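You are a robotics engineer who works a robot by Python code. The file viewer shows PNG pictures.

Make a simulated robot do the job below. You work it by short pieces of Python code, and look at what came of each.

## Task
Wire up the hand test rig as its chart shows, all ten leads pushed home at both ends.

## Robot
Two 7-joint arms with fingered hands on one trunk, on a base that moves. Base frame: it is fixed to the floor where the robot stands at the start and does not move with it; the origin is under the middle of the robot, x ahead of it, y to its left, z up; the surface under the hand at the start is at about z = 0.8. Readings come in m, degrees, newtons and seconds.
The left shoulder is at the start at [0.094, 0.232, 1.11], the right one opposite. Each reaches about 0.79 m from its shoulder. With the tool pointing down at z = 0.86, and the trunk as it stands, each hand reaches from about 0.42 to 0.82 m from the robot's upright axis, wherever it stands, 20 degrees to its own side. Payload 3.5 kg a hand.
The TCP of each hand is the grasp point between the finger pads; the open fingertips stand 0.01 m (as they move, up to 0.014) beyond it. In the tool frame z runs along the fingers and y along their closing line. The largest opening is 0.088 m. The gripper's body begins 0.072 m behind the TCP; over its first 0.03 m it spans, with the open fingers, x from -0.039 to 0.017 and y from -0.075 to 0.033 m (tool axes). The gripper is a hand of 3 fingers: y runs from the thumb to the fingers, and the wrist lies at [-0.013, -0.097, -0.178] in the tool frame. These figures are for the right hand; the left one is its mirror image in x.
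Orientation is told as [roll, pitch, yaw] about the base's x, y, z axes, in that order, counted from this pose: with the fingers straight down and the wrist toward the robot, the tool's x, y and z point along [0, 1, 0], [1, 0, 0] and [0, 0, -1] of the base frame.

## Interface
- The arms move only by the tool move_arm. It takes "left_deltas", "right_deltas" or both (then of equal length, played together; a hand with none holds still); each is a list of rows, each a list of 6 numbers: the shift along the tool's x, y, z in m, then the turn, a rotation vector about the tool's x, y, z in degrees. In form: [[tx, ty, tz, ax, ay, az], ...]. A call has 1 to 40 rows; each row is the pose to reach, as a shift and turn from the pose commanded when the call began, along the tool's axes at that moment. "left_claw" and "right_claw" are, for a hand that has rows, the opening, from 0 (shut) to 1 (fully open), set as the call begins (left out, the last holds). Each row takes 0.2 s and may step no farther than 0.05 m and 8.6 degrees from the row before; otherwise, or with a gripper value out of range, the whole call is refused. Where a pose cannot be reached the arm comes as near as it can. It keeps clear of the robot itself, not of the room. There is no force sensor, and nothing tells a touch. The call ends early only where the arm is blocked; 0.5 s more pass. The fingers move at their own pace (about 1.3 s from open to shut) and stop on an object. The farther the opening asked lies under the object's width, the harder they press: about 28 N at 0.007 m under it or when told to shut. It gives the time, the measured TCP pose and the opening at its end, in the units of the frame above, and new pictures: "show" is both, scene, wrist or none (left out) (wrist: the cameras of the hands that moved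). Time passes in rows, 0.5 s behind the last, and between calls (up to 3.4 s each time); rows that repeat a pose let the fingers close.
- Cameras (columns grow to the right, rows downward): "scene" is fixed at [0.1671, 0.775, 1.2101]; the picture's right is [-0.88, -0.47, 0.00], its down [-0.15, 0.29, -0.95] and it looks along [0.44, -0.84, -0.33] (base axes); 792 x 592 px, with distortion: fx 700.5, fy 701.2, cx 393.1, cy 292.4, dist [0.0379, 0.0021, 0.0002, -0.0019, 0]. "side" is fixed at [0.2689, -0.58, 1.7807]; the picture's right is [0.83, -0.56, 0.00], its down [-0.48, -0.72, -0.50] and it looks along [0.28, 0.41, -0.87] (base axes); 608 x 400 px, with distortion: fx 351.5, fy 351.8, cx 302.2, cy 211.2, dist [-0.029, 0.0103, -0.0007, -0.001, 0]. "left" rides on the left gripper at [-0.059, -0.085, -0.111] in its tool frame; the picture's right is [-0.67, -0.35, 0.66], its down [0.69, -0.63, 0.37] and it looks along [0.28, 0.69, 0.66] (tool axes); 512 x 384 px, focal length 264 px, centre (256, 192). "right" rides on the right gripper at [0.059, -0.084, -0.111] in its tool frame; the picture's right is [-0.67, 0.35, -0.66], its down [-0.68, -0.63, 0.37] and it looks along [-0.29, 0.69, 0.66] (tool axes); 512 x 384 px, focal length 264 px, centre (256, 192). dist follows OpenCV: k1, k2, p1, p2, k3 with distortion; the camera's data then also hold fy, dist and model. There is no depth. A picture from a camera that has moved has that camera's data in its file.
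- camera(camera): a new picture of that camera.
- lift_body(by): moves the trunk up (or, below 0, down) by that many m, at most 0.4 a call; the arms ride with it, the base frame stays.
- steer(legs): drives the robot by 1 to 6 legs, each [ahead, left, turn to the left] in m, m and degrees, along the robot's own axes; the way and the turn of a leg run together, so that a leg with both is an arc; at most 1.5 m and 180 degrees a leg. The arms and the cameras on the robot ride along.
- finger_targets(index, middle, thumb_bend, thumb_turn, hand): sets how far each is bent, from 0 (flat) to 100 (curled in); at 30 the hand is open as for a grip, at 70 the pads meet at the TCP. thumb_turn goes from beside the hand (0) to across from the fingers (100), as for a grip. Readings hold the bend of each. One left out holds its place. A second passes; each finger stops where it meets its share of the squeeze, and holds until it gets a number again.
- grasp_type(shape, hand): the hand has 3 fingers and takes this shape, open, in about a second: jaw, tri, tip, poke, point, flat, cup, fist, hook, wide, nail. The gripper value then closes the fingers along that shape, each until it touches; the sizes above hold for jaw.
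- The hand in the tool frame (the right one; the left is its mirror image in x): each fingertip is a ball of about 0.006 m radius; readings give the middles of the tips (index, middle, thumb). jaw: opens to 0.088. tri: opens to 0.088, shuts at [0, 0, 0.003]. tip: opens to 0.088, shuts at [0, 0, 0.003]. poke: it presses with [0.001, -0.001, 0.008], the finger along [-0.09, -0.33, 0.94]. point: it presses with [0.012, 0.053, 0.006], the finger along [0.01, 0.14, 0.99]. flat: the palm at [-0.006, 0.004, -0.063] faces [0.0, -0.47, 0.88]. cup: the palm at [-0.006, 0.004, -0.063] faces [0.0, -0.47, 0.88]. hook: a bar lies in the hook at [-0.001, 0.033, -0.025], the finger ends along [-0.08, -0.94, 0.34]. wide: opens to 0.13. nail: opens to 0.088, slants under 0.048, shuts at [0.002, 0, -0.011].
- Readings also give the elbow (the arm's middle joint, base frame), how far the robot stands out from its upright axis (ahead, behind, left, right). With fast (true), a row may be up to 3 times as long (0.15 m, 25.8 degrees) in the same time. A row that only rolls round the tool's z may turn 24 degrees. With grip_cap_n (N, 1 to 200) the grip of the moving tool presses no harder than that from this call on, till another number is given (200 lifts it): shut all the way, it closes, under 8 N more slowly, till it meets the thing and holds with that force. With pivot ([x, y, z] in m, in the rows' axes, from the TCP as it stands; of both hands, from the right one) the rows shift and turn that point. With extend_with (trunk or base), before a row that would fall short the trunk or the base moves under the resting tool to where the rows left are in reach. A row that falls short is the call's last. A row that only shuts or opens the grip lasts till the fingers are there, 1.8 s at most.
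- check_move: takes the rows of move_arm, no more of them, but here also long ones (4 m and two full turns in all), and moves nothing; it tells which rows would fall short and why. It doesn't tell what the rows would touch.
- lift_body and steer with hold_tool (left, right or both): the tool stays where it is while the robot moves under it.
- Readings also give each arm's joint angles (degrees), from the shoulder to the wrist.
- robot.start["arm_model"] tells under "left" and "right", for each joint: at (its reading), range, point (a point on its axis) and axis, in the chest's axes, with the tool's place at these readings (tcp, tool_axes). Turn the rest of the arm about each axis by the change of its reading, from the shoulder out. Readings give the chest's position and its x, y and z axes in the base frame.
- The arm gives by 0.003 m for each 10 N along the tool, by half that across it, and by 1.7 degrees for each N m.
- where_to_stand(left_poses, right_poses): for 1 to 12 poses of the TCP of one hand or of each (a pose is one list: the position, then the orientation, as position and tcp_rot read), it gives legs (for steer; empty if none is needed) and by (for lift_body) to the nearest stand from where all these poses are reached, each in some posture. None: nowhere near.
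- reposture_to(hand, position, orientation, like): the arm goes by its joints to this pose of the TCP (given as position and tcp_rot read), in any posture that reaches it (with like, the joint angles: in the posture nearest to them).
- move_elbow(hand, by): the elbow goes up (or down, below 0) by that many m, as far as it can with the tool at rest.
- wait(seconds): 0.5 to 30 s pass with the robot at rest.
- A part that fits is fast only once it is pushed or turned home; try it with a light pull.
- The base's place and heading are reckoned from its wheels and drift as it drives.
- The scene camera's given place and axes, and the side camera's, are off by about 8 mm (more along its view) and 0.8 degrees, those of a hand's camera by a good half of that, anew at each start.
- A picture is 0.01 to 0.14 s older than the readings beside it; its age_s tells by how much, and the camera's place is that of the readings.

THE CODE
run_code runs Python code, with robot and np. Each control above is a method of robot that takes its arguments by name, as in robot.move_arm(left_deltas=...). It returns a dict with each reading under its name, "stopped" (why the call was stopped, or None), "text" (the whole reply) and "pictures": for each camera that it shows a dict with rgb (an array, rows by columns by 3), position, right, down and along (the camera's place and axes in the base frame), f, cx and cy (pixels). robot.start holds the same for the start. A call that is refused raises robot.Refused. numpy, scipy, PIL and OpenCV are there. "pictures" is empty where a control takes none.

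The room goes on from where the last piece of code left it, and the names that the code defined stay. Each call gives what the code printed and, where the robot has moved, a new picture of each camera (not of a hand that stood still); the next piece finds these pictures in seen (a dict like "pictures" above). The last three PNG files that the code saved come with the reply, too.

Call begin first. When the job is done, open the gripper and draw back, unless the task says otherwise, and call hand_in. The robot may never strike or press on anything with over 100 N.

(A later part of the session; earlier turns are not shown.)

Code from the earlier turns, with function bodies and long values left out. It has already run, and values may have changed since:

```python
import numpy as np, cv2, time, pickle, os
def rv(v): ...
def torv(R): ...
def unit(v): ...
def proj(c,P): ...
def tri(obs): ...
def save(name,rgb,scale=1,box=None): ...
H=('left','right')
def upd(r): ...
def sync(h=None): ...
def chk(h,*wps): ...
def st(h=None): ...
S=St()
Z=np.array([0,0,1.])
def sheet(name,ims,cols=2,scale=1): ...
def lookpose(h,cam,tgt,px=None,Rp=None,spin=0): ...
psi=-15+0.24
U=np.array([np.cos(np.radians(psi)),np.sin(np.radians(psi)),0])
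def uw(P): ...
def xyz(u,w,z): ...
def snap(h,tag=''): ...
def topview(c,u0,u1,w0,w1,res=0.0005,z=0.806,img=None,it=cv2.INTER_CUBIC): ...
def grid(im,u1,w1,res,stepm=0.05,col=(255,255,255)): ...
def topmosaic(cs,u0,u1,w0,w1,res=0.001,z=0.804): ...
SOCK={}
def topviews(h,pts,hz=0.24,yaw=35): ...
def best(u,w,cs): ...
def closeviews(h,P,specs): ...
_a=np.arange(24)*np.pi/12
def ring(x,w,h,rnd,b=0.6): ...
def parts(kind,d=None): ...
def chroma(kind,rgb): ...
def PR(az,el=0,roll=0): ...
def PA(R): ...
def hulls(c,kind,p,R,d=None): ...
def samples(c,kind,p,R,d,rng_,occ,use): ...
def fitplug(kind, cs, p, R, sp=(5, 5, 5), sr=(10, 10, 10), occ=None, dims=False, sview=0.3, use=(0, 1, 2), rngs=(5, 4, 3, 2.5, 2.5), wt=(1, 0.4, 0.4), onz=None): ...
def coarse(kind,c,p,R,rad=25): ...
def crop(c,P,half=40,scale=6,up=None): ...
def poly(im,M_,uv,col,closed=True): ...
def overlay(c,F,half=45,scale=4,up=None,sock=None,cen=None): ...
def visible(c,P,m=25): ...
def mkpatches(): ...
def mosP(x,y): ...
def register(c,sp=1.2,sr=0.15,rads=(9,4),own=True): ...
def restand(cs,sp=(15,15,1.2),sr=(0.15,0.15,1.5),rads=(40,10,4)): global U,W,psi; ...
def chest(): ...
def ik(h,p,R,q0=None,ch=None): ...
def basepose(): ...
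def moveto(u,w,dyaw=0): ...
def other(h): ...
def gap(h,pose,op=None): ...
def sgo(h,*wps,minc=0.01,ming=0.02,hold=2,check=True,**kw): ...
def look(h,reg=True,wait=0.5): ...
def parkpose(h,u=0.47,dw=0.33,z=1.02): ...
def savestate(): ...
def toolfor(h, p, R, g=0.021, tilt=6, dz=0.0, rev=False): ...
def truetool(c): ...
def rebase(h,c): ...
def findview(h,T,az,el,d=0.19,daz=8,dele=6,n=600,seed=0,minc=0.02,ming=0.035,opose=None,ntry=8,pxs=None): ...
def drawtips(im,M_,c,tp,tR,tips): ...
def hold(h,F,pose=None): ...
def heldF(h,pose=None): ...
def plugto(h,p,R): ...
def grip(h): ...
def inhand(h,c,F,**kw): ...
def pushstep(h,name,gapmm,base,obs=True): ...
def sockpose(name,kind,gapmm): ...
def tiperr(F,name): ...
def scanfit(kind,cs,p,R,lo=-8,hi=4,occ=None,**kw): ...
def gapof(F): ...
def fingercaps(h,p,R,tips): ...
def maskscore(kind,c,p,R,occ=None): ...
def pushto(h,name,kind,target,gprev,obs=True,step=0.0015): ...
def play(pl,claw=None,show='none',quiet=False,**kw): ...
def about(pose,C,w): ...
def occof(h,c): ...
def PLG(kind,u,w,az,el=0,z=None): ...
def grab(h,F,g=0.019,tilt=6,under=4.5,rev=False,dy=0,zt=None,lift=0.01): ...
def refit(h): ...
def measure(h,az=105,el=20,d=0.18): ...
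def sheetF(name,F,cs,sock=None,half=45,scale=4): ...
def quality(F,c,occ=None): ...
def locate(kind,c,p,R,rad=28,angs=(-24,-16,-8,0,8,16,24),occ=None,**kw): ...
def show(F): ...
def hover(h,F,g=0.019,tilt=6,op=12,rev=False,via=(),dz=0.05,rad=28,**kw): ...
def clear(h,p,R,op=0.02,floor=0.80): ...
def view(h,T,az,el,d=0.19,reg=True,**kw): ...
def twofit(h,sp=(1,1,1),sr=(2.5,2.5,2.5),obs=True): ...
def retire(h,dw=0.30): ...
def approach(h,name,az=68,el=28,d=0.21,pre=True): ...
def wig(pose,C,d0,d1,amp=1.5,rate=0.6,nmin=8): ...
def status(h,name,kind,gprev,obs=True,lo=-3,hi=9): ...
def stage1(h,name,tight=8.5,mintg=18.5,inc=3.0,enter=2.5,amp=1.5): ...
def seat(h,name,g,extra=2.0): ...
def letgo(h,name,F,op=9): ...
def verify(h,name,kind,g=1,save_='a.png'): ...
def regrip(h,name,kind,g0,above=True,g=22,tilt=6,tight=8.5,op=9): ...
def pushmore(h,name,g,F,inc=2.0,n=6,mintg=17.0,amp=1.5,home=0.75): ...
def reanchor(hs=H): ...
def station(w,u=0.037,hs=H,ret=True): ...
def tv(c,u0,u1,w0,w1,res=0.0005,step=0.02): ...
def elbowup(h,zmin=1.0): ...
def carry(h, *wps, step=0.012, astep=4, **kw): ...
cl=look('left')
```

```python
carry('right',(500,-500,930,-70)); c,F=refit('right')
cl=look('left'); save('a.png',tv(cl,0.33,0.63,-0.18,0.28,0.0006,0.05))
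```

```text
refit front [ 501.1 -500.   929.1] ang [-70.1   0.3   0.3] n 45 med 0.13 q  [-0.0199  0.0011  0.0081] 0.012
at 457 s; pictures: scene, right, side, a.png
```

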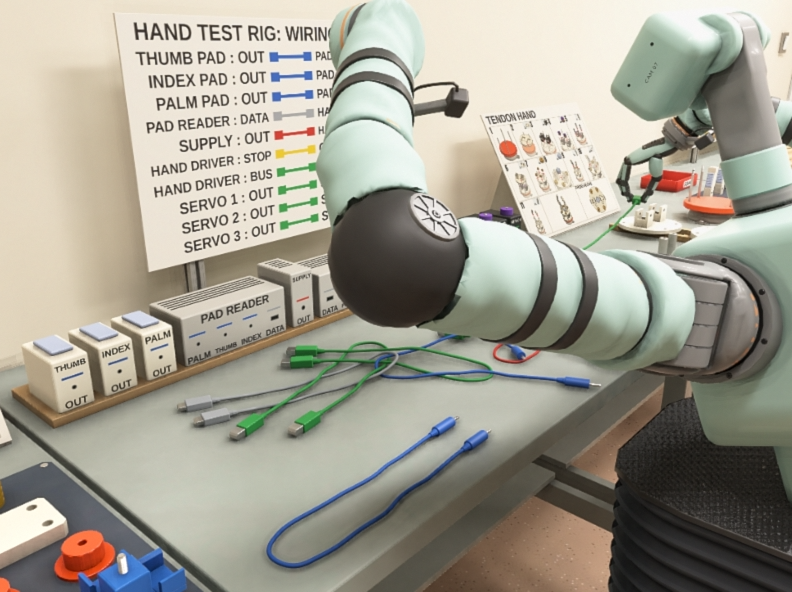

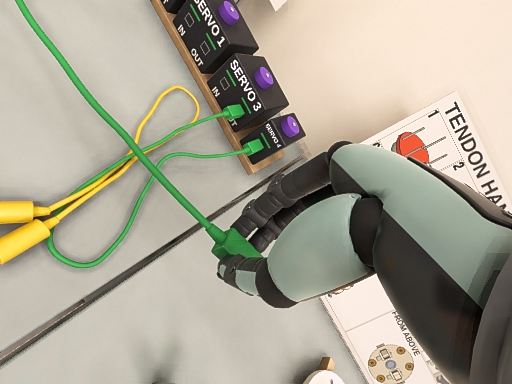

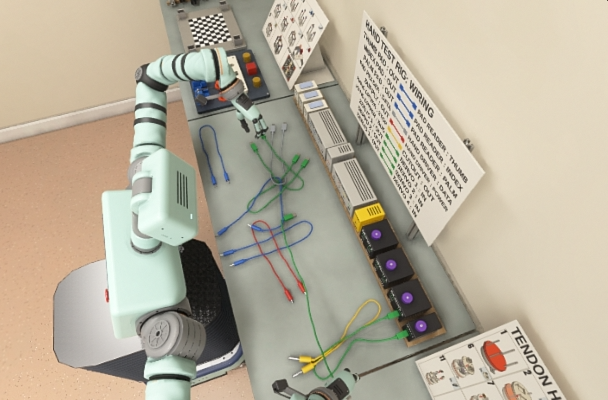

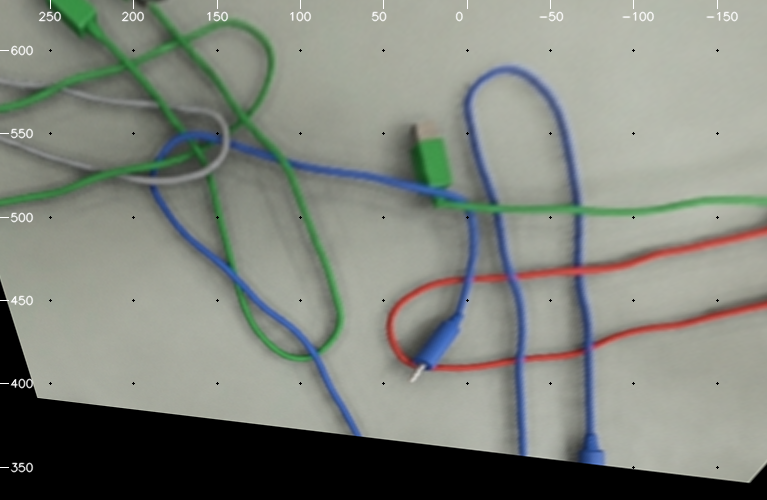

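```python
wp=[(510,-420,1060,-70,15),(520,-280,1200,-65,30),(520,-120,1280,-60,40)]
carry('right',*wp,step=0.02); st('right'); print(grip('right'))
cl=look('left'); save('a.png',crop(cl,xyz(0.5,0.02,0.82),110,3,U)[0])
```

```text
right [0.4633, -0.2268, 1.2733] [-43.7, -2.6, 16.1] w 0.0121 q [169.9, 44.0, -76.7, 74.4, 139.9, -140.5, 68.3] elb [0.2303, -0.373, 1.2575]
(0.0121, [[4.2, 10.3, 2.8], [-9.3, 11.6, 2.8], [-0.1, -12.2, 1.9]], [66.0, 65.0, 65.0, 100.0])
at 465 s; pictures: scene, right, side, a.png
```

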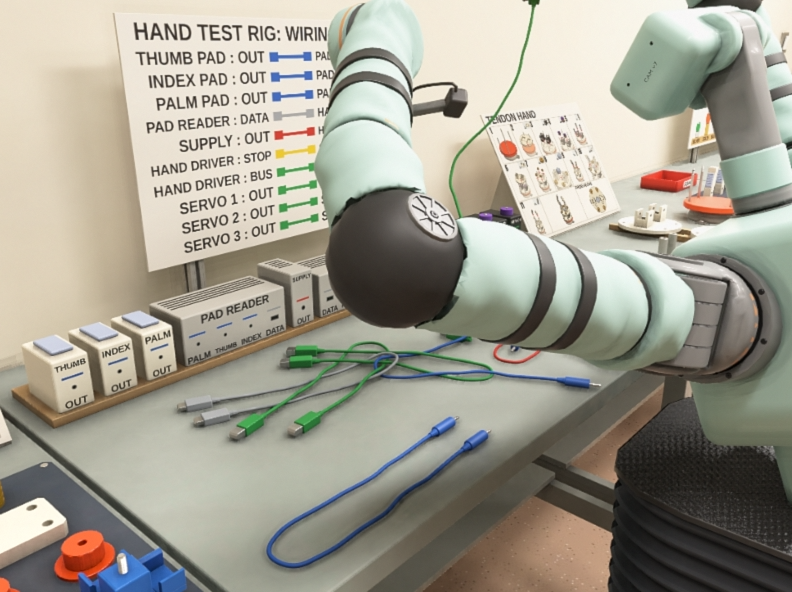

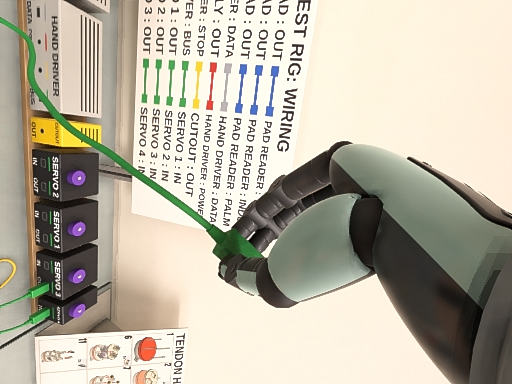

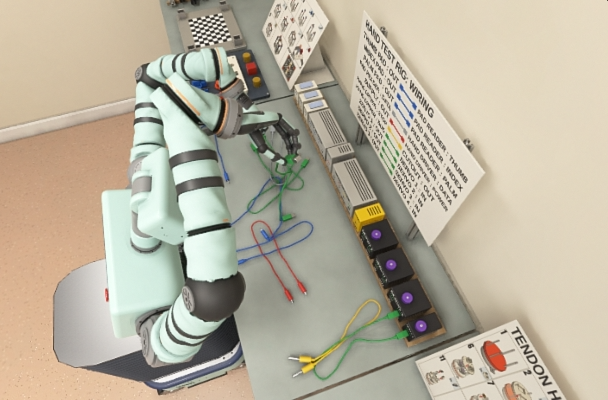

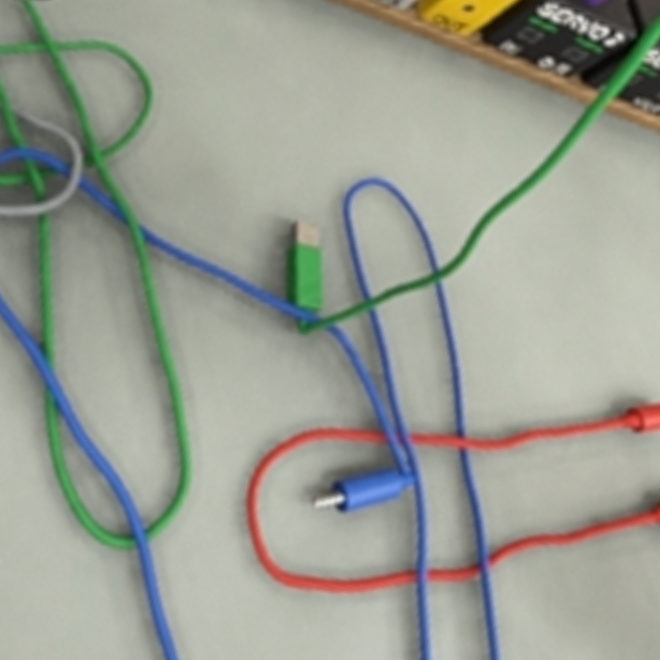

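```python
lib23 = r'''
def lift(by,hold_=None):
    r=upd(robot.lift_body(by=float(by),**({'hold_tool':hold_} if hold_ else {}))); 
    if r['stopped']: print('STOPPED',r['stopped'])
    upd(robot.wait(seconds=0.5)); sync(); print('trunk',S.r['trunk travel left (down, up)'],[uw(S.cmd[h][0]).round(3).tolist() for h in H])
'''
open('lib23.py','w').write(lib23); exec(lib23)
lift(0.10,'left'); print(grip('right'))
cl=look('left'); save('a.png',crop(cl,xyz(0.5,0.02,0.85),110,3,U)[0])
```

```text
trunk [-0.172, 0.282] [[0.49, 0.202, 1.032], [0.507, -0.104, 1.373]]
(0.0121, [[4.2, 10.3, 2.8], [-9.3, 11.6, 2.8], [-0.1, -12.2, 1.9]], [66.0, 65.0, 65.0, 100.0])
at 470 s; pictures: scene, right, side, a.png
```

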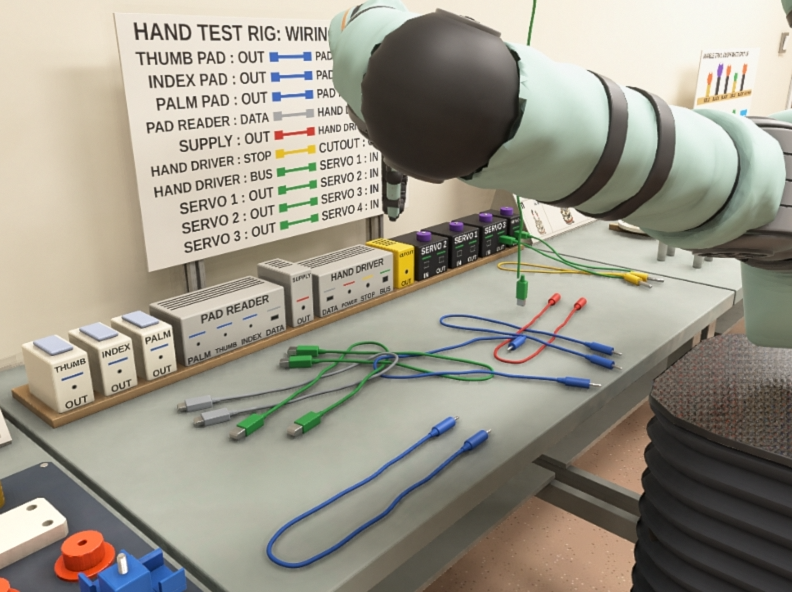

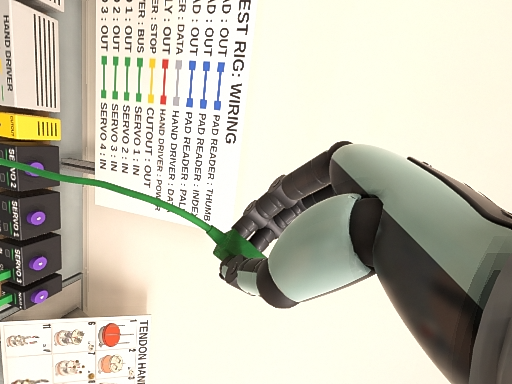

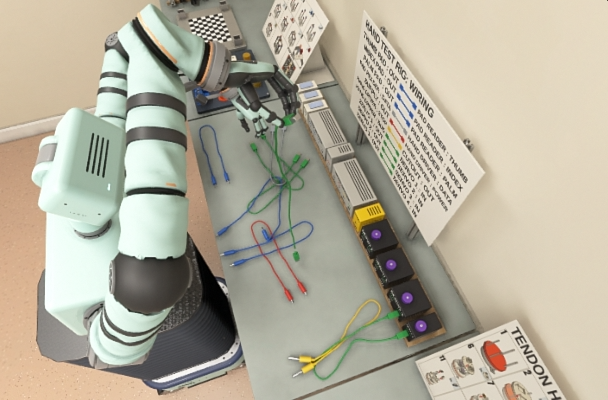

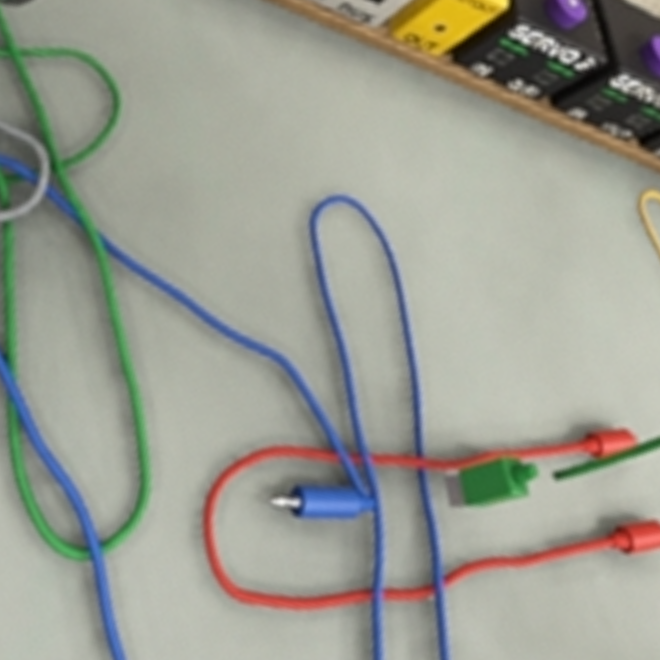

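```python
upd(robot.wait(seconds=3)); cl=look('left'); cs_=snap('scene'); cd=snap('side')
P,e=tri([(cs_,(521,289)),(cd,(297,256))]); print(uw(P),e)
sheet('a.png',[crop(cl,P+Z*0.01,40,5,Z)[0],crop(cs_,P+Z*0.01,40,5)[0],crop(cd,P+Z*0.01,25,8)[0]],3)
```

```text
[ 0.524  -0.1238  0.8523] [3.0, 1.7]
at 480 s; pictures: scene, side, a.png
```

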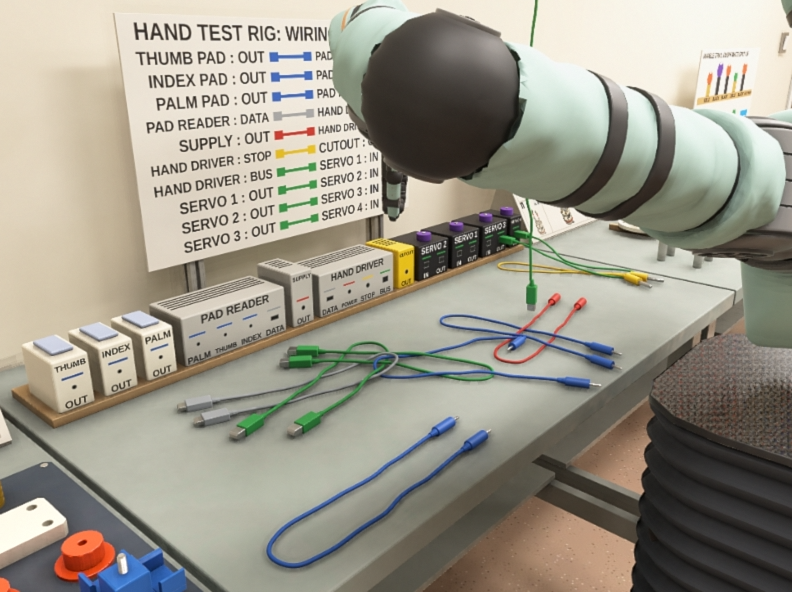

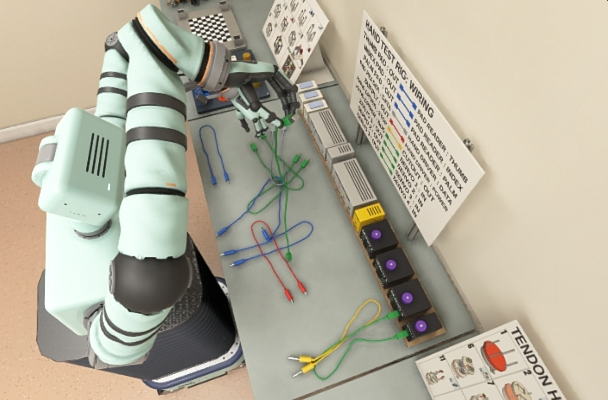

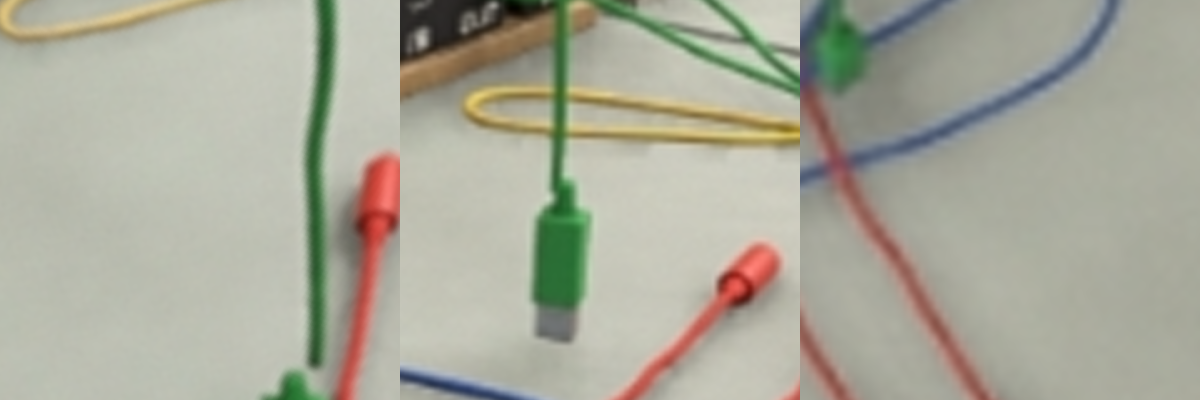

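```python
carry('right',(625,-20,1375,-75,40),step=0.008); upd(robot.wait(seconds=6))
carry('right',(628,-25,1350,-80,40),step=0.005); upd(robot.wait(seconds=2))
carry('right',(630,-70,1320,-85,40),(628,-130,1260,-85,35),(620,-200,1160,-85,25),(605,-270,1050,-80,10),(590,-320,950,-70,0),step=0.015)
lift(-0.10,'both'); c,F=refit('right')
cl=look('left'); save('a.png',tv(cl,0.41,0.71,-0.3,0.2,0.0007,0.05)); st()
```

```text
Traceback (most recent call last):
  File "code59", line 2, in <module>
    carry('right',(625,-20,1375,-75,40),step=0.008); upd(robot.wait(seconds=6))
    ~~~~~^^^^^^^^^^^^^^^^^^^^^^^^^^^^^^^^^^^^^^^^^^
RuntimeError: right hand would fall short: row 2 (row 2: the arm is stretched; short by 0.055 m and 6.0 degrees; the last pose is in reach with the trunk moved by 0.2 m; with extend_with the robot looks for a place from which the rows are in reach)
right fingertips at the last pose, as now bent (base frame): [[0.608, -0.157, 1.362], [0.609, -0.167, 1.372], [0.586, -0.16, 1.365]]
at 485 s; pictures: scene, side
```

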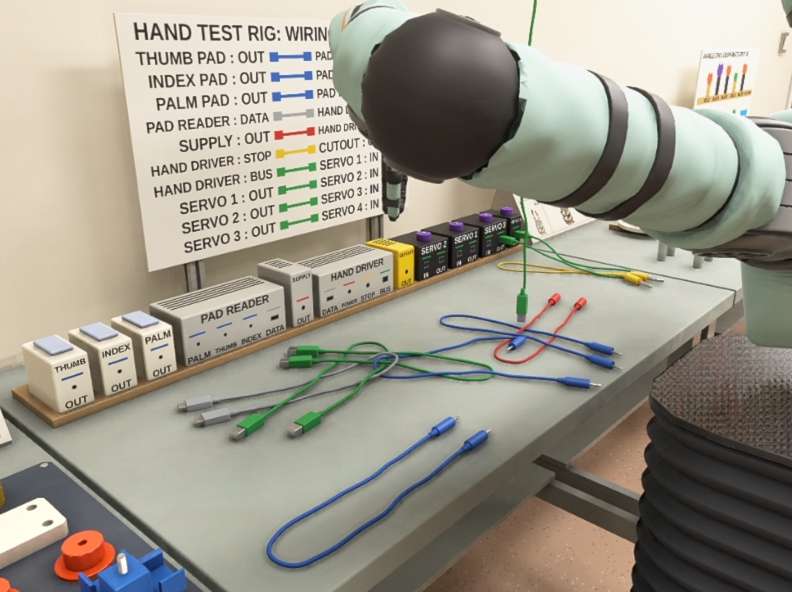

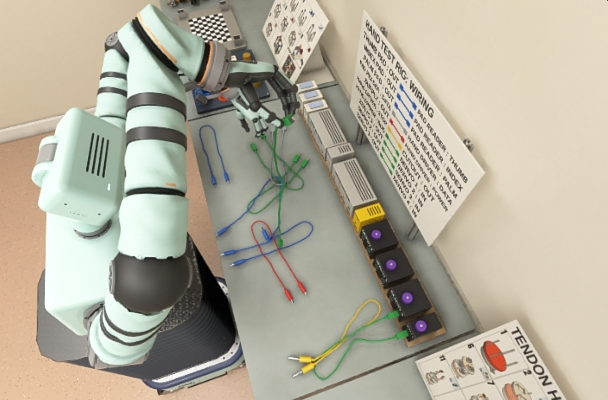

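```python
def canp(h,*wps): return 'every row' in chk(h,*[plugto(h,xyz(q[0]/1000,q[1]/1000,q[2]/1000),PR(q[3],q[4] if len(q)>4 else 0)) for q in wps])
ok=[q for q in [(u,w,1370,az,el) for u in (625,605) for w in (-90,-130) for az in (-90,-105) for el in (40,20)] if canp('right',q)]
print(ok)
```

```text
[]
at 495 s; pictures: scene, side
```

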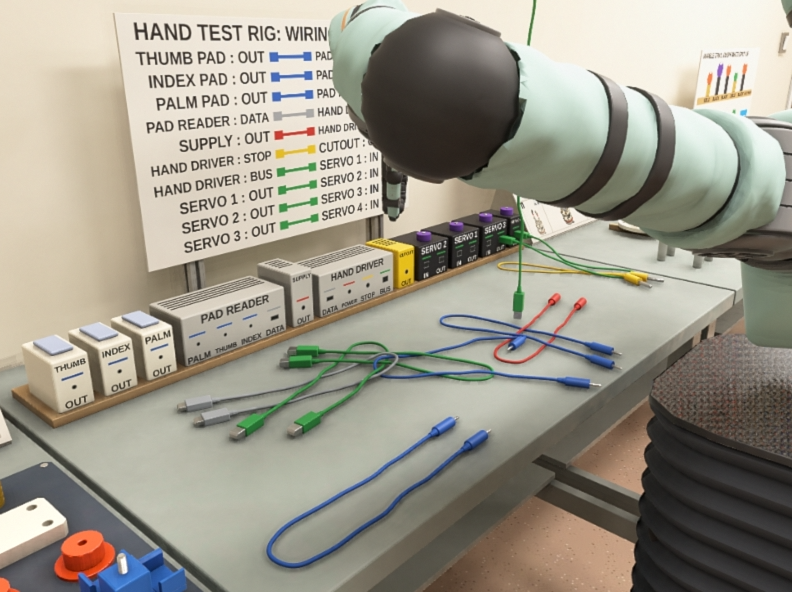

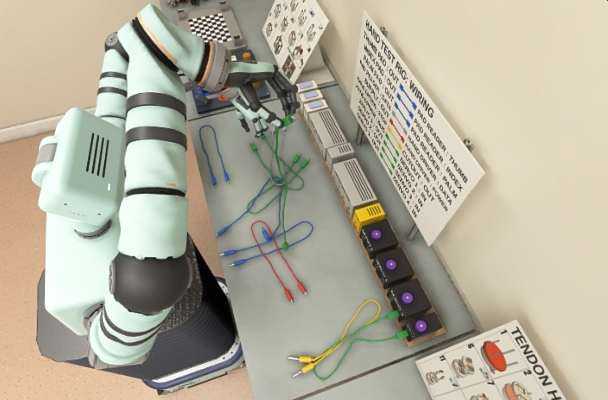

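```python
wp=[(560,-130,1385,-25,55),(670,-125,1385,-5,65)]
print(canp('right',*wp))
carry('right',*wp,step=0.006,astep=2); upd(robot.wait(seconds=5))
cs_=snap('scene'); cl=look('left'); st('right'); save('a.png',crop(cl,xyz(0.6,-0.12,0.83),70,4,U)[0])
```

```text
True
right [0.6011, -0.2883, 1.3711] [-68.9, -2.0, 71.4] w 0.0115 q [120.4, 54.1, -46.9, 78.0, 99.6, -73.9, -29.8] elb [0.2551, -0.4736, 1.2497]
at 509 s; pictures: scene, right, side, a.png
```

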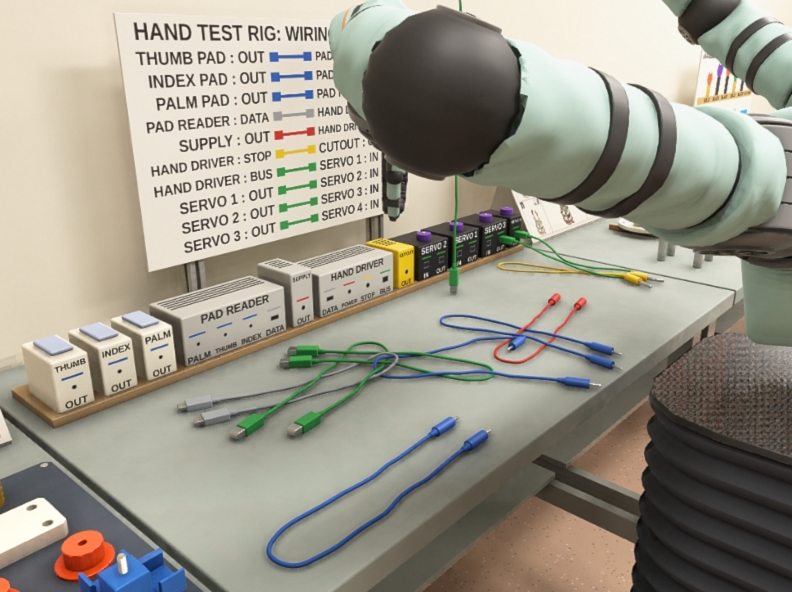

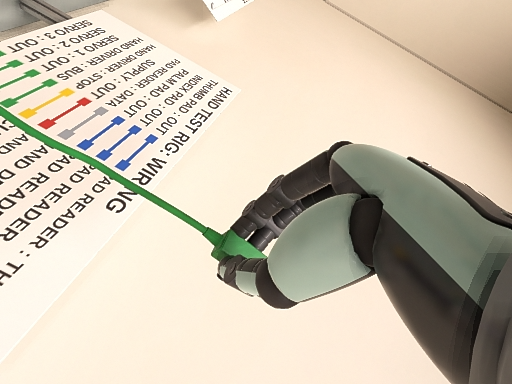

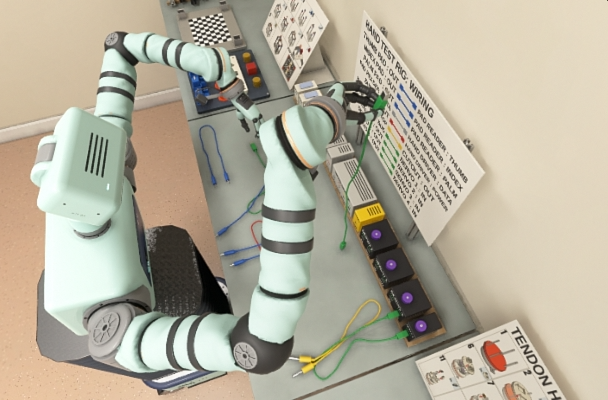

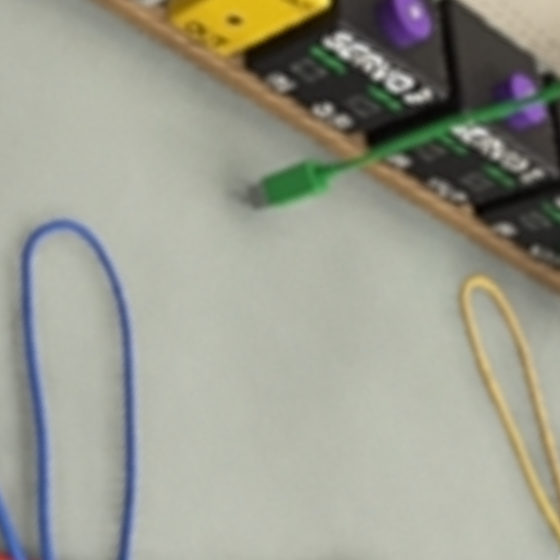

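```python
carry('right',(668,-125,1368,-5,65),(630,-125,1345,-5,60),step=0.006,astep=2)
carry('right',(570,-135,1270,-5,50),(525,-180,1140,-10,35),(520,-250,1010,-20,15),(550,-310,920,-15,0),step=0.015)
lift(-0.10,'both'); carry('right',(595,-324,865,0)); c,F=refit('right'); elbowup('right',1.0)
cl=look('left'); save('a.png',tv(cl,0.41,0.71,-0.4,0.1,0.0007,0.05)); st()
```

```text
trunk [-0.072, 0.382] [[0.489, 0.2, 1.031], [0.529, -0.305, 0.927]]
refit front [ 594.5 -325.9  866.3] ang [1.2 7.8 0.8] n 55 med 0.11 q  [-0.0203  0.0012  0.0062] 0.0104
left [0.5239, 0.0693, 1.0303] [0.0, -0.1, -64.6] w 0.0237 q [110.1, 103.7, -47.9, 116.5, 151.7, -92.4, 27.2] elb [0.3583, 0.3839, 1.0783]
right [0.4715, -0.4596, 0.8711] [-3.7, -2.2, 74.1] w 0.0114 q [82.7, 90.8, -49.2, 99.4, 155.6, -86.4, -36.8] elb [0.1576, -0.6125, 1.0106]
at 527 s; pictures: scene, right, side, a.png
```

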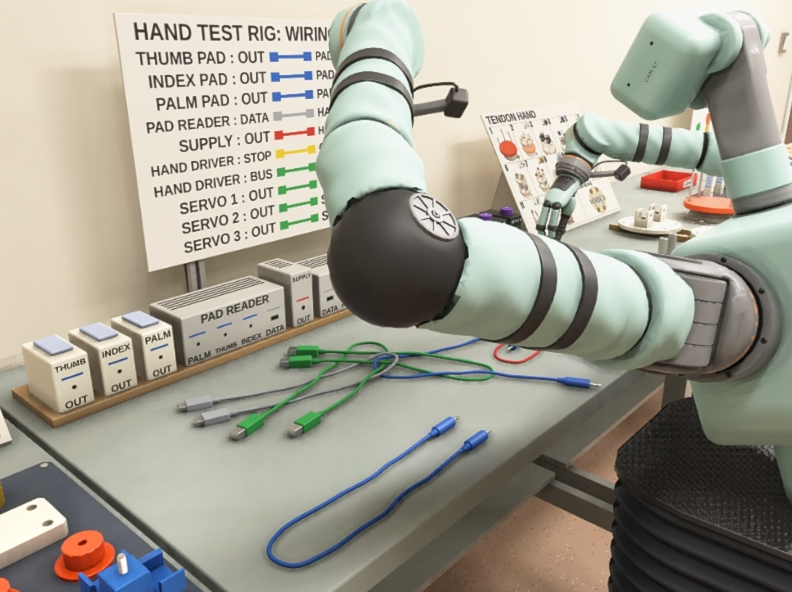

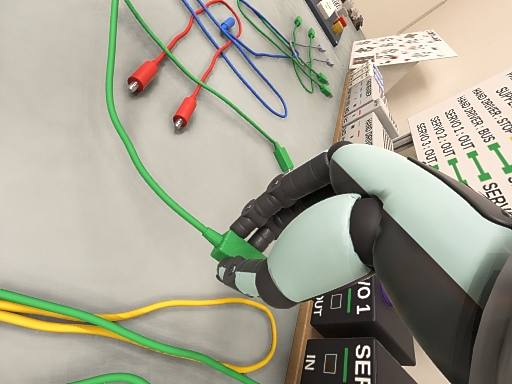

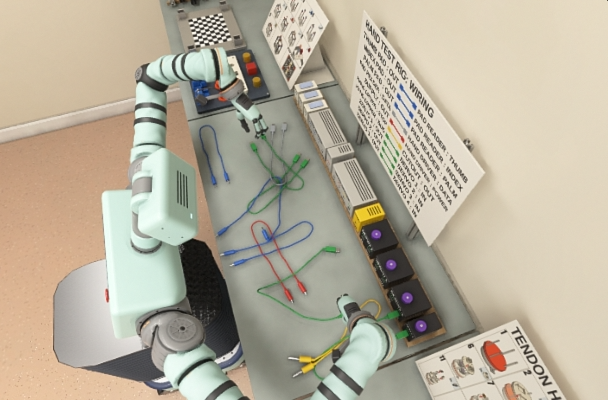

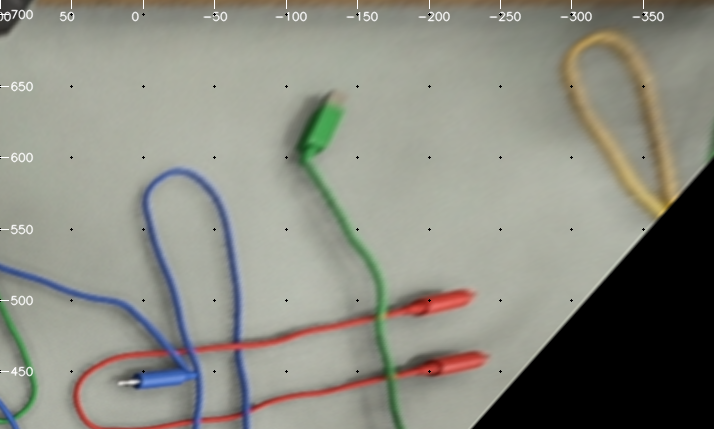

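```python
carry('right',(595,-324,865,0))
F,cs=measure('right'); im=[overlay(c_,F,45,4,Z) for c_ in cs]
F,cs=approach('right','s3in'); st()
sheet('a.png',im+[overlay(c_,F,45,4,Z,SOCK['s3in']) for c_ in cs],4)
```

```text
Traceback (most recent call last):
  File "code63", line 3, in <module>
    F,cs=measure('right'); im=[overlay(c_,F,45,4,Z) for c_ in cs]
         ~~~~~~~^^^^^^^^^
RuntimeError: no view (61 candidates)
at 529 s; pictures: scene, right, side
```

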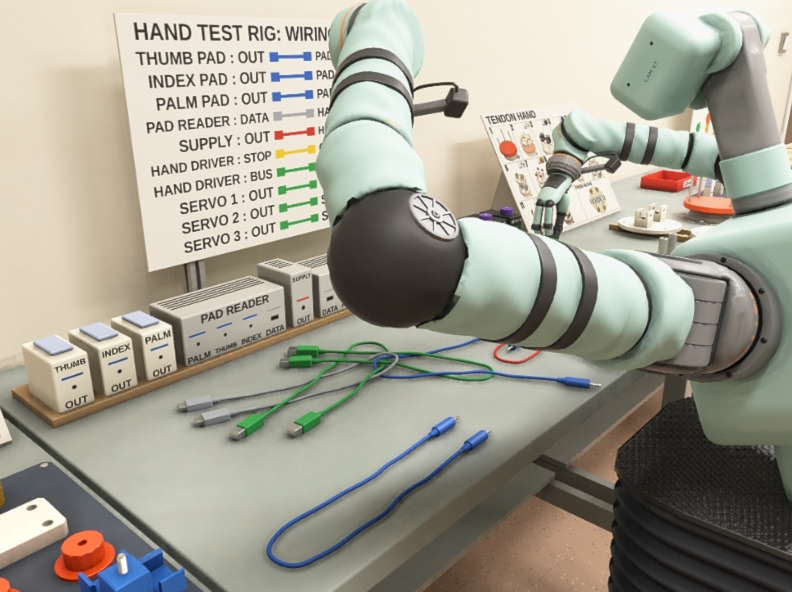

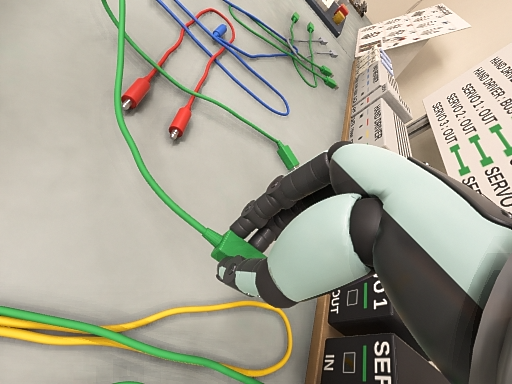

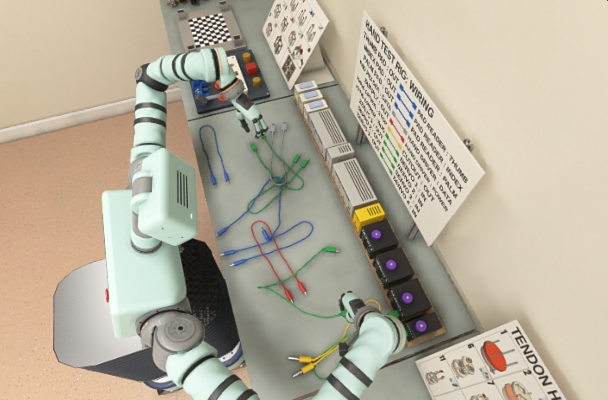

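```python
lib24 = r'''
def moveto(u,w,dyaw=0,hold_=None):
    x,y,t=S.r['robot x, y, heading']; d=xyz(u,w,0)-[x,y,0]; a=np.radians(t); turn=psi+dyaw-t
    legs=[]; l=[float(d[0]*np.cos(a)+d[1]*np.sin(a)),float(-d[0]*np.sin(a)+d[1]*np.cos(a)),0.]
    if np.hypot(l[0],l[1])>0.004: legs.append(l)
    if abs(turn)>0.8: legs.append([0,0,float(turn)])
    if not legs: return
    r=upd(robot.steer(legs=legs,**({'hold_tool':hold_} if hold_ else {}))); S.stand+=1
    if r['stopped']: print('STOPPED',r['stopped'],r['text'][:300])
    upd(robot.wait(seconds=0.8)); sync(); print('base',basepose().round(3))
def shift(w,h,u=0.037,holdit=True):
    # move the base while hand h carries a plug
    moveto(u,w,hold_=h if holdit else None); o=other(h); b=basepose(); sg=1 if o=='left' else -1
    ww=float(np.clip(uw(S.cmd[h][0])[1]+sg*0.27,-0.55,0.68)); wt=float(np.clip(ww-sg*0.05,-0.36,0.44))
    v=lookpose(o,xyz(0.50,ww,1.03),xyz(0.68,wt,0.83),(340,170) if o=='left' else (170,170)); sgo(o,v)
    restand([look(o,False)]); savestate()
'''
open('lib24.py','w').write(lib24); exec(lib24)
shift(-0.25,'right'); refit('right'); carry('right',(595,-324,865,0))
F,cs=measure('right'); im=[overlay(c_,F,45,4,Z) for c_ in cs]
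F,cs=approach('right','s3in'); st()
sheet('a.png',im+[overlay(c_,F,45,4,Z,SOCK['s3in']) for c_ in cs],4)
```

```text
base [ 0.038 -0.245  0.195]
restand {'n': 225, 'med': 0.13, 'dx': array([-0.95,  1.21,  1.04,  0.12,  0.05,  0.13]), 'sd': array([0.28, 0.18, 0.32, 0.02, 0.08, 0.02])}
refit front [ 596.4 -318.7  866.2] ang [-0.3  2.   0.1] n 48 med 0.13 q  [-0.0207  0.001   0.0055] 0.0101
measure front [ 594.5 -325.4  864.8] ang [-1.4 -0.4  1.9] n 107 med 0.23 q  reg 46 53 inhand [-0.0201  0.0001  0.0053] tilt -5.7 0.0109
 reg [31, 91] n 112 tip [-13.22  -0.93   1.25] ang [ 0.8  2.2 -0.1]
 reg [30, 79] n 110 tip [-6.09 -0.66 -0.14] ang [-1.1 -0.   0.1]
 reg [24, 75] n 111 tip [-3.02  0.4   1.42] ang [1.  1.7 0.1]
 reg [24, 73] n 107 tip [-3.27  0.22 -0.26] ang [ 0.2 -0.4 -0. ]
left [0.6533, -0.4135, 0.9427] [21.4, -32.1, -96.6] w 0.0237 q [90.3, 45.3, -36.6, 82.4, 108.3, -53.7, -24.6] elb [0.471, -0.0148, 0.9228]
right [0.5744, -0.4857, 0.8453] [9.7, 1.2, 73.4] w 0.0104 q [104.3, 46.3, -61.3, 62.1, 147.7, -98.4, -16.3] elb [0.3126, -0.6699, 0.9827]
at 561 s; pictures: scene, right, left, side, a.png
```

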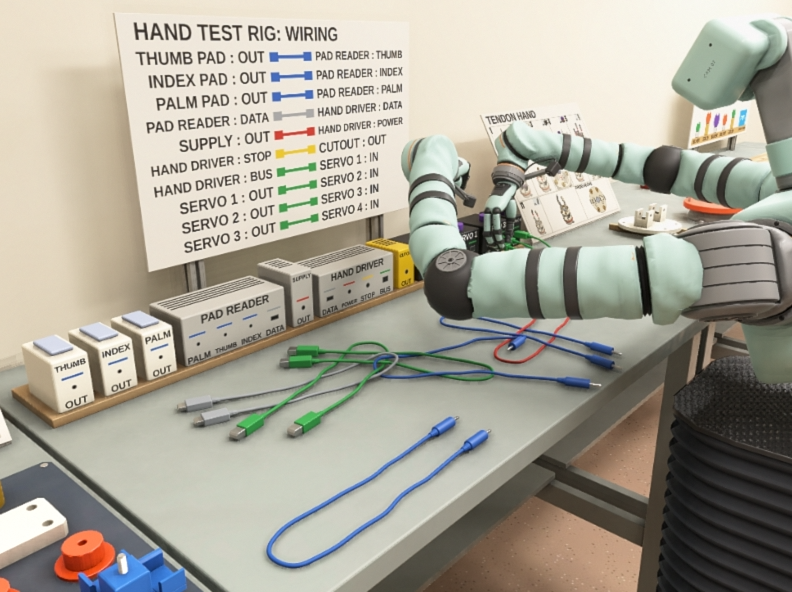

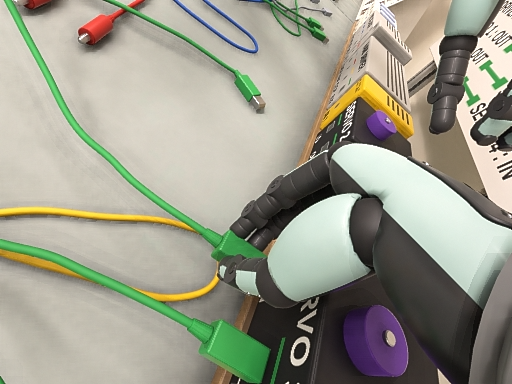

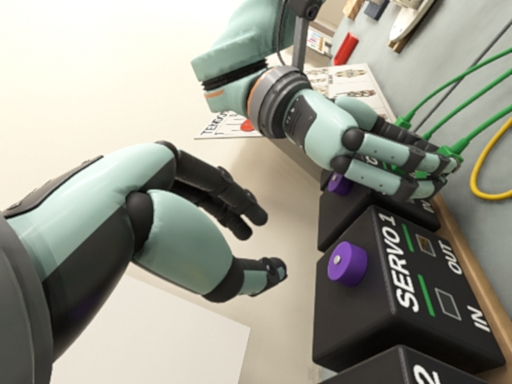

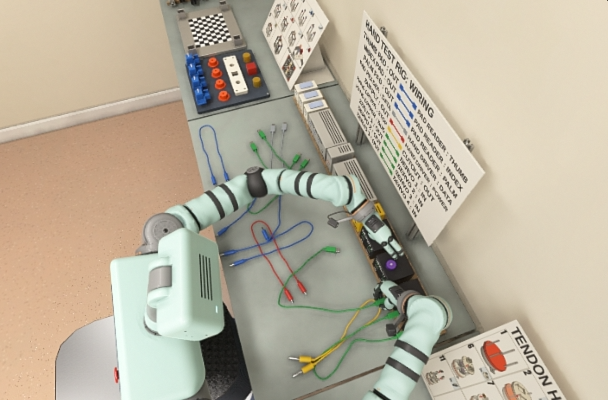

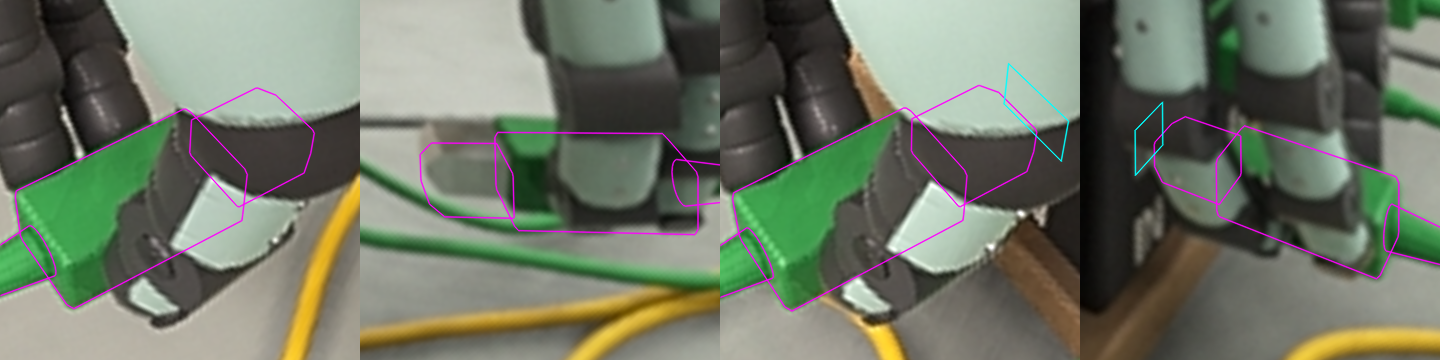

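```python
lib25 = r'''
def multifit(kind,cs,p,R,occ,sp=(2,2,2),sr=(6,8,8),els=(-9,0,9),azs=(-7,0,7)):
    best=None; piv=p-R[:,0]*0.026
    for e in els:
        for a in azs:
            Rn=R@rv([0,-e,a]); F=fitplug(kind,cs,piv+Rn[:,0]*0.026,Rn,sp=sp,sr=sr,occ=occ,rngs=(5,3.5,2.5))
            sc_=sum(maskscore(kind,c,F['p'],F['R'],occ) for c in cs)+F['n']*(1-2*F['med'])
            if best is None or sc_>best[0]: best=(sc_,F)
    F=fitplug(kind,cs,best[1]['p'],best[1]['R'],sp=sp,sr=sr,occ=occ,rngs=(3,2.5,2.5)); F['q']=[quality(F,c,occ) for c in cs]; return F
def tiltof(h): return float(np.degrees(np.arcsin(S.held[h]['R'][2,0])))
def measure(h,az=105,el=20,d=0.18):
    c=look(h); rebase(h,c); F0=inhand(h,c,heldF(h),rngs=(6,5,4,3,2.5,2.5)); sg=1 if h=='right' else -1
    ca=view(other(h),F0['p'],sg*az-PA(F0['R'])[0],el,d,daz=4)
    F=multifit(F0['kind'],[c,ca],F0['p'],F0['R'],occof(h,c)); hold(h,F)
    print('measure',show(F),'reg',c['reg']['n'],ca['reg']['n'],'inhand',S.held[h]['p'].round(4),'tilt %.1f'%tiltof(h),S.r[h+'_gripper_width']); return F,[c,ca]
'''
open('lib25.py','w').write(lib25); exec(lib25)
print(S.held['right']['p'],tiltof('right'))
print([(c['id'],c['cam']) for c in S.pics[-12:]])
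c,ca=S.pics[-11],S.pics[-10]; t0=time.time()
F=multifit('green',[c,ca],xyz(0.5945,-0.3254,0.8648),PR(-1.4,-0.4,1.9),occof('right',c)); tp,tR=truetool(c)
print(show(F),tR.T@(F['p']-tp),np.degrees(np.arcsin((tR.T@F['R'])[2,0])),time.time()-t0)
sheetF('a.png',F,[c,ca])
```

```text
[-0.0199 -0.0001  0.003 ] -9.303465753451091
[(182, 'right'), (183, 'right'), (184, 'left'), (185, 'left'), (186, 'right'), (187, 'left'), (188, 'right'), (189, 'left'), (190, 'right'), (191, 'left'), (192, 'right'), (193, 'left')]
front [ 594.2 -325.3  864.8] ang [ 0.2 -2.9  1. ] n 116 med 0.30 q [0.54, -0.27] [-0.0198  0.0002  0.0054] -3.2282711483069746 8.04035472869873
at 561 s; pictures: a.png
```

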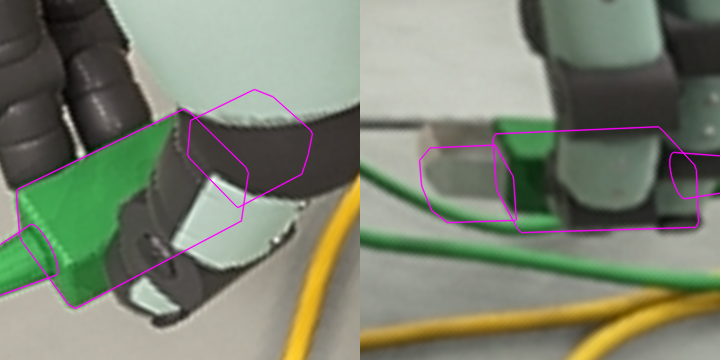

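```python
def dbg(c,F,i,occ,half=45,scale=5):
    im,M_=crop(c,F['p']-F['R'][:,0]*0.006,half,scale,Z)
    for ix,uv in hulls(c,F['kind'],F['p'],F['R']): poly(im,M_,uv,(255,0,255))
    for C,r in occ['balls'][::2]:
        d=unit(C-c['position']); a=unit(np.cross(d,Z)); b=np.cross(d,a); poly(im,M_,proj(c,C+r*(np.cos(_a)[:,None]*a+np.sin(_a)[:,None]*b)),(90,90,255))
    for k,I,J,T,Nn,tg in F['Sm'][i]:
        for q in tg@M_[:,:2].T+M_[:,2]: cv2.circle(im,(int(q[0]),int(q[1])),2,(255,255,0),-1)
    return im
occ=occof('right',c)
F2=fitplug('green',[c,ca],xyz(0.5945,-0.3254,0.868),PR(1,5,0),sp=(2,2,2),sr=(6,6,6),occ=occ,rngs=(3,2.5,2.5)); print(show(F2),[quality(F2,c_,occ) for c_ in (c,ca)],F2['voff'].round(1),c['reg'],ca['reg'])
print(tR.T@(F2['p']-tp),np.degrees(np.arcsin((tR.T@F2['R'])[2,0])))
sheet('a.png',[dbg(ca,F,1,occ),dbg(ca,F2,1,occ),dbg(c,F2,0,occ)],3)
```

```text
front [ 594.1 -326.8  867.3] ang [-4.9  5.5 -2.7] n 115 med 0.17 q  [0.53, -0.33] [[-0.  0. -0.]
 [-0.  0.  0.]] {'n': 46, 'med': 0.11, 'dx': array([-0.69, -1.54,  0.61, -0.12,  0.04, -0.03]), 'sd': array([0.57, 0.42, 0.47, 0.08, 0.12, 0.11])} {'n': 53, 'med': 0.22, 'dx': array([-0.26,  0.97,  1.56, -0.08, -0.04,  0.04]), 'sd': array([0.35, 0.21, 0.37, 0.07, 0.1 , 0.07])}
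[-0.0194 -0.0012  0.0028] -11.709095261097273
at 561 s; pictures: a.png
```

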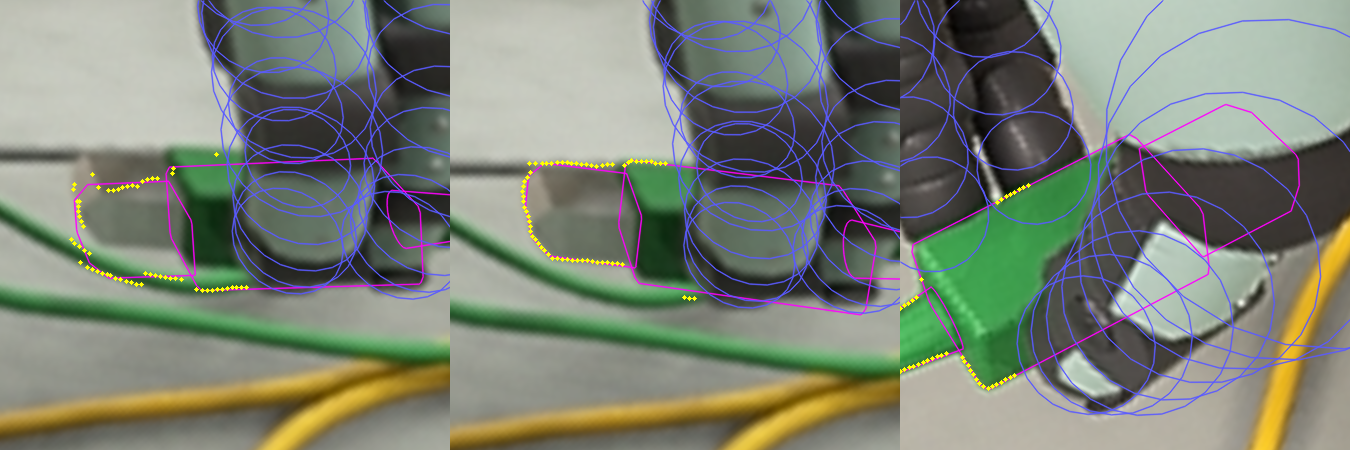

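```python
src=open('lib7.py').read()
src=src.replace("(t<Ld+0.004)","(t<Ld-0.001)").replace("return dict(kind=kind,p=pp,R=RR,d=d,n=len(e),","return dict(kind=kind,p=pp,R=RR,d=d,inl=float(np.exp(-(e/0.35)**2).sum()),n=len(e),")
src=src[:src.index("def fingercaps")]+src[src.index("def samples"):src.index("def coarse")]
open('lib26.py','w').write(src+r'''
def multifit(kind,cs,p,R,occ,sp=(2,2,2),sr=(6,8,8),starts=((0,0),(8,1),(-8,-1),(3,2.5),(-3,-2.5),(14,1),(6,3.5))):
    best=None; piv=p-R[:,0]*0.022
    for e,dz in starts:
        Rn=R@rv([0,-e,0]); F=fitplug(kind,cs,piv+Rn[:,0]*0.022+Z*dz/1000*0.5,Rn,sp=sp,sr=sr,occ=occ,rngs=(3.5,2.5,2.5))
        sc_=F['inl']+0.1*sum(maskscore(kind,c,F['p'],F['R'],occ) for c in cs)
        if best is None or sc_>best[0]: best=(sc_,F)
    F=fitplug(kind,cs,best[1]['p'],best[1]['R'],sp=sp,sr=sr,occ=occ,rngs=(2.5,2.5)); F['q']=[quality(F,c,occ) for c in cs]; return F
''')
exec(open('lib26.py').read())
F2=multifit('green',[c,ca],xyz(0.5945,-0.3254,0.8648),PR(-1.4,-0.4,1.9),occ); print(show(F2),tR.T@(F2['p']-tp),torv(tR.T@F2['R']@np.diag([-1,1,-1])))
F,cs=twofit('right',sp=(1.5,1.5,1.5),sr=(4,4,4)); print(show(F),tiperr(F,'s3in'),S.held['right']['p'],torv(S.held['right']['R']@np.diag([-1,1,-1])))
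o2=occof('right',cs[0]); sheet('a.png',[dbg(ca,F2,1,occ,45,4),dbg(cs[0],F,0,o2,45,4),dbg(cs[1],F,1,o2,45,4)],3)
```

```text
front [ 594.1 -326.9  867.3] ang [-5.6  6.2 -3.6] n 154 med 0.16 q [0.53, -0.36] [-0.0195 -0.0013  0.0029] [  4.7528 -12.2783   3.7878]
front [ 698.  -323.6  839.7] ang [0.3 0.6 0.3] n 140 med 0.16 q  [-3.2   0.2  -0.18] [-0.02   -0.0002  0.0032] [ -1.3685 -10.272   -2.0321]
at 561 s; pictures: scene, side, a.png
```

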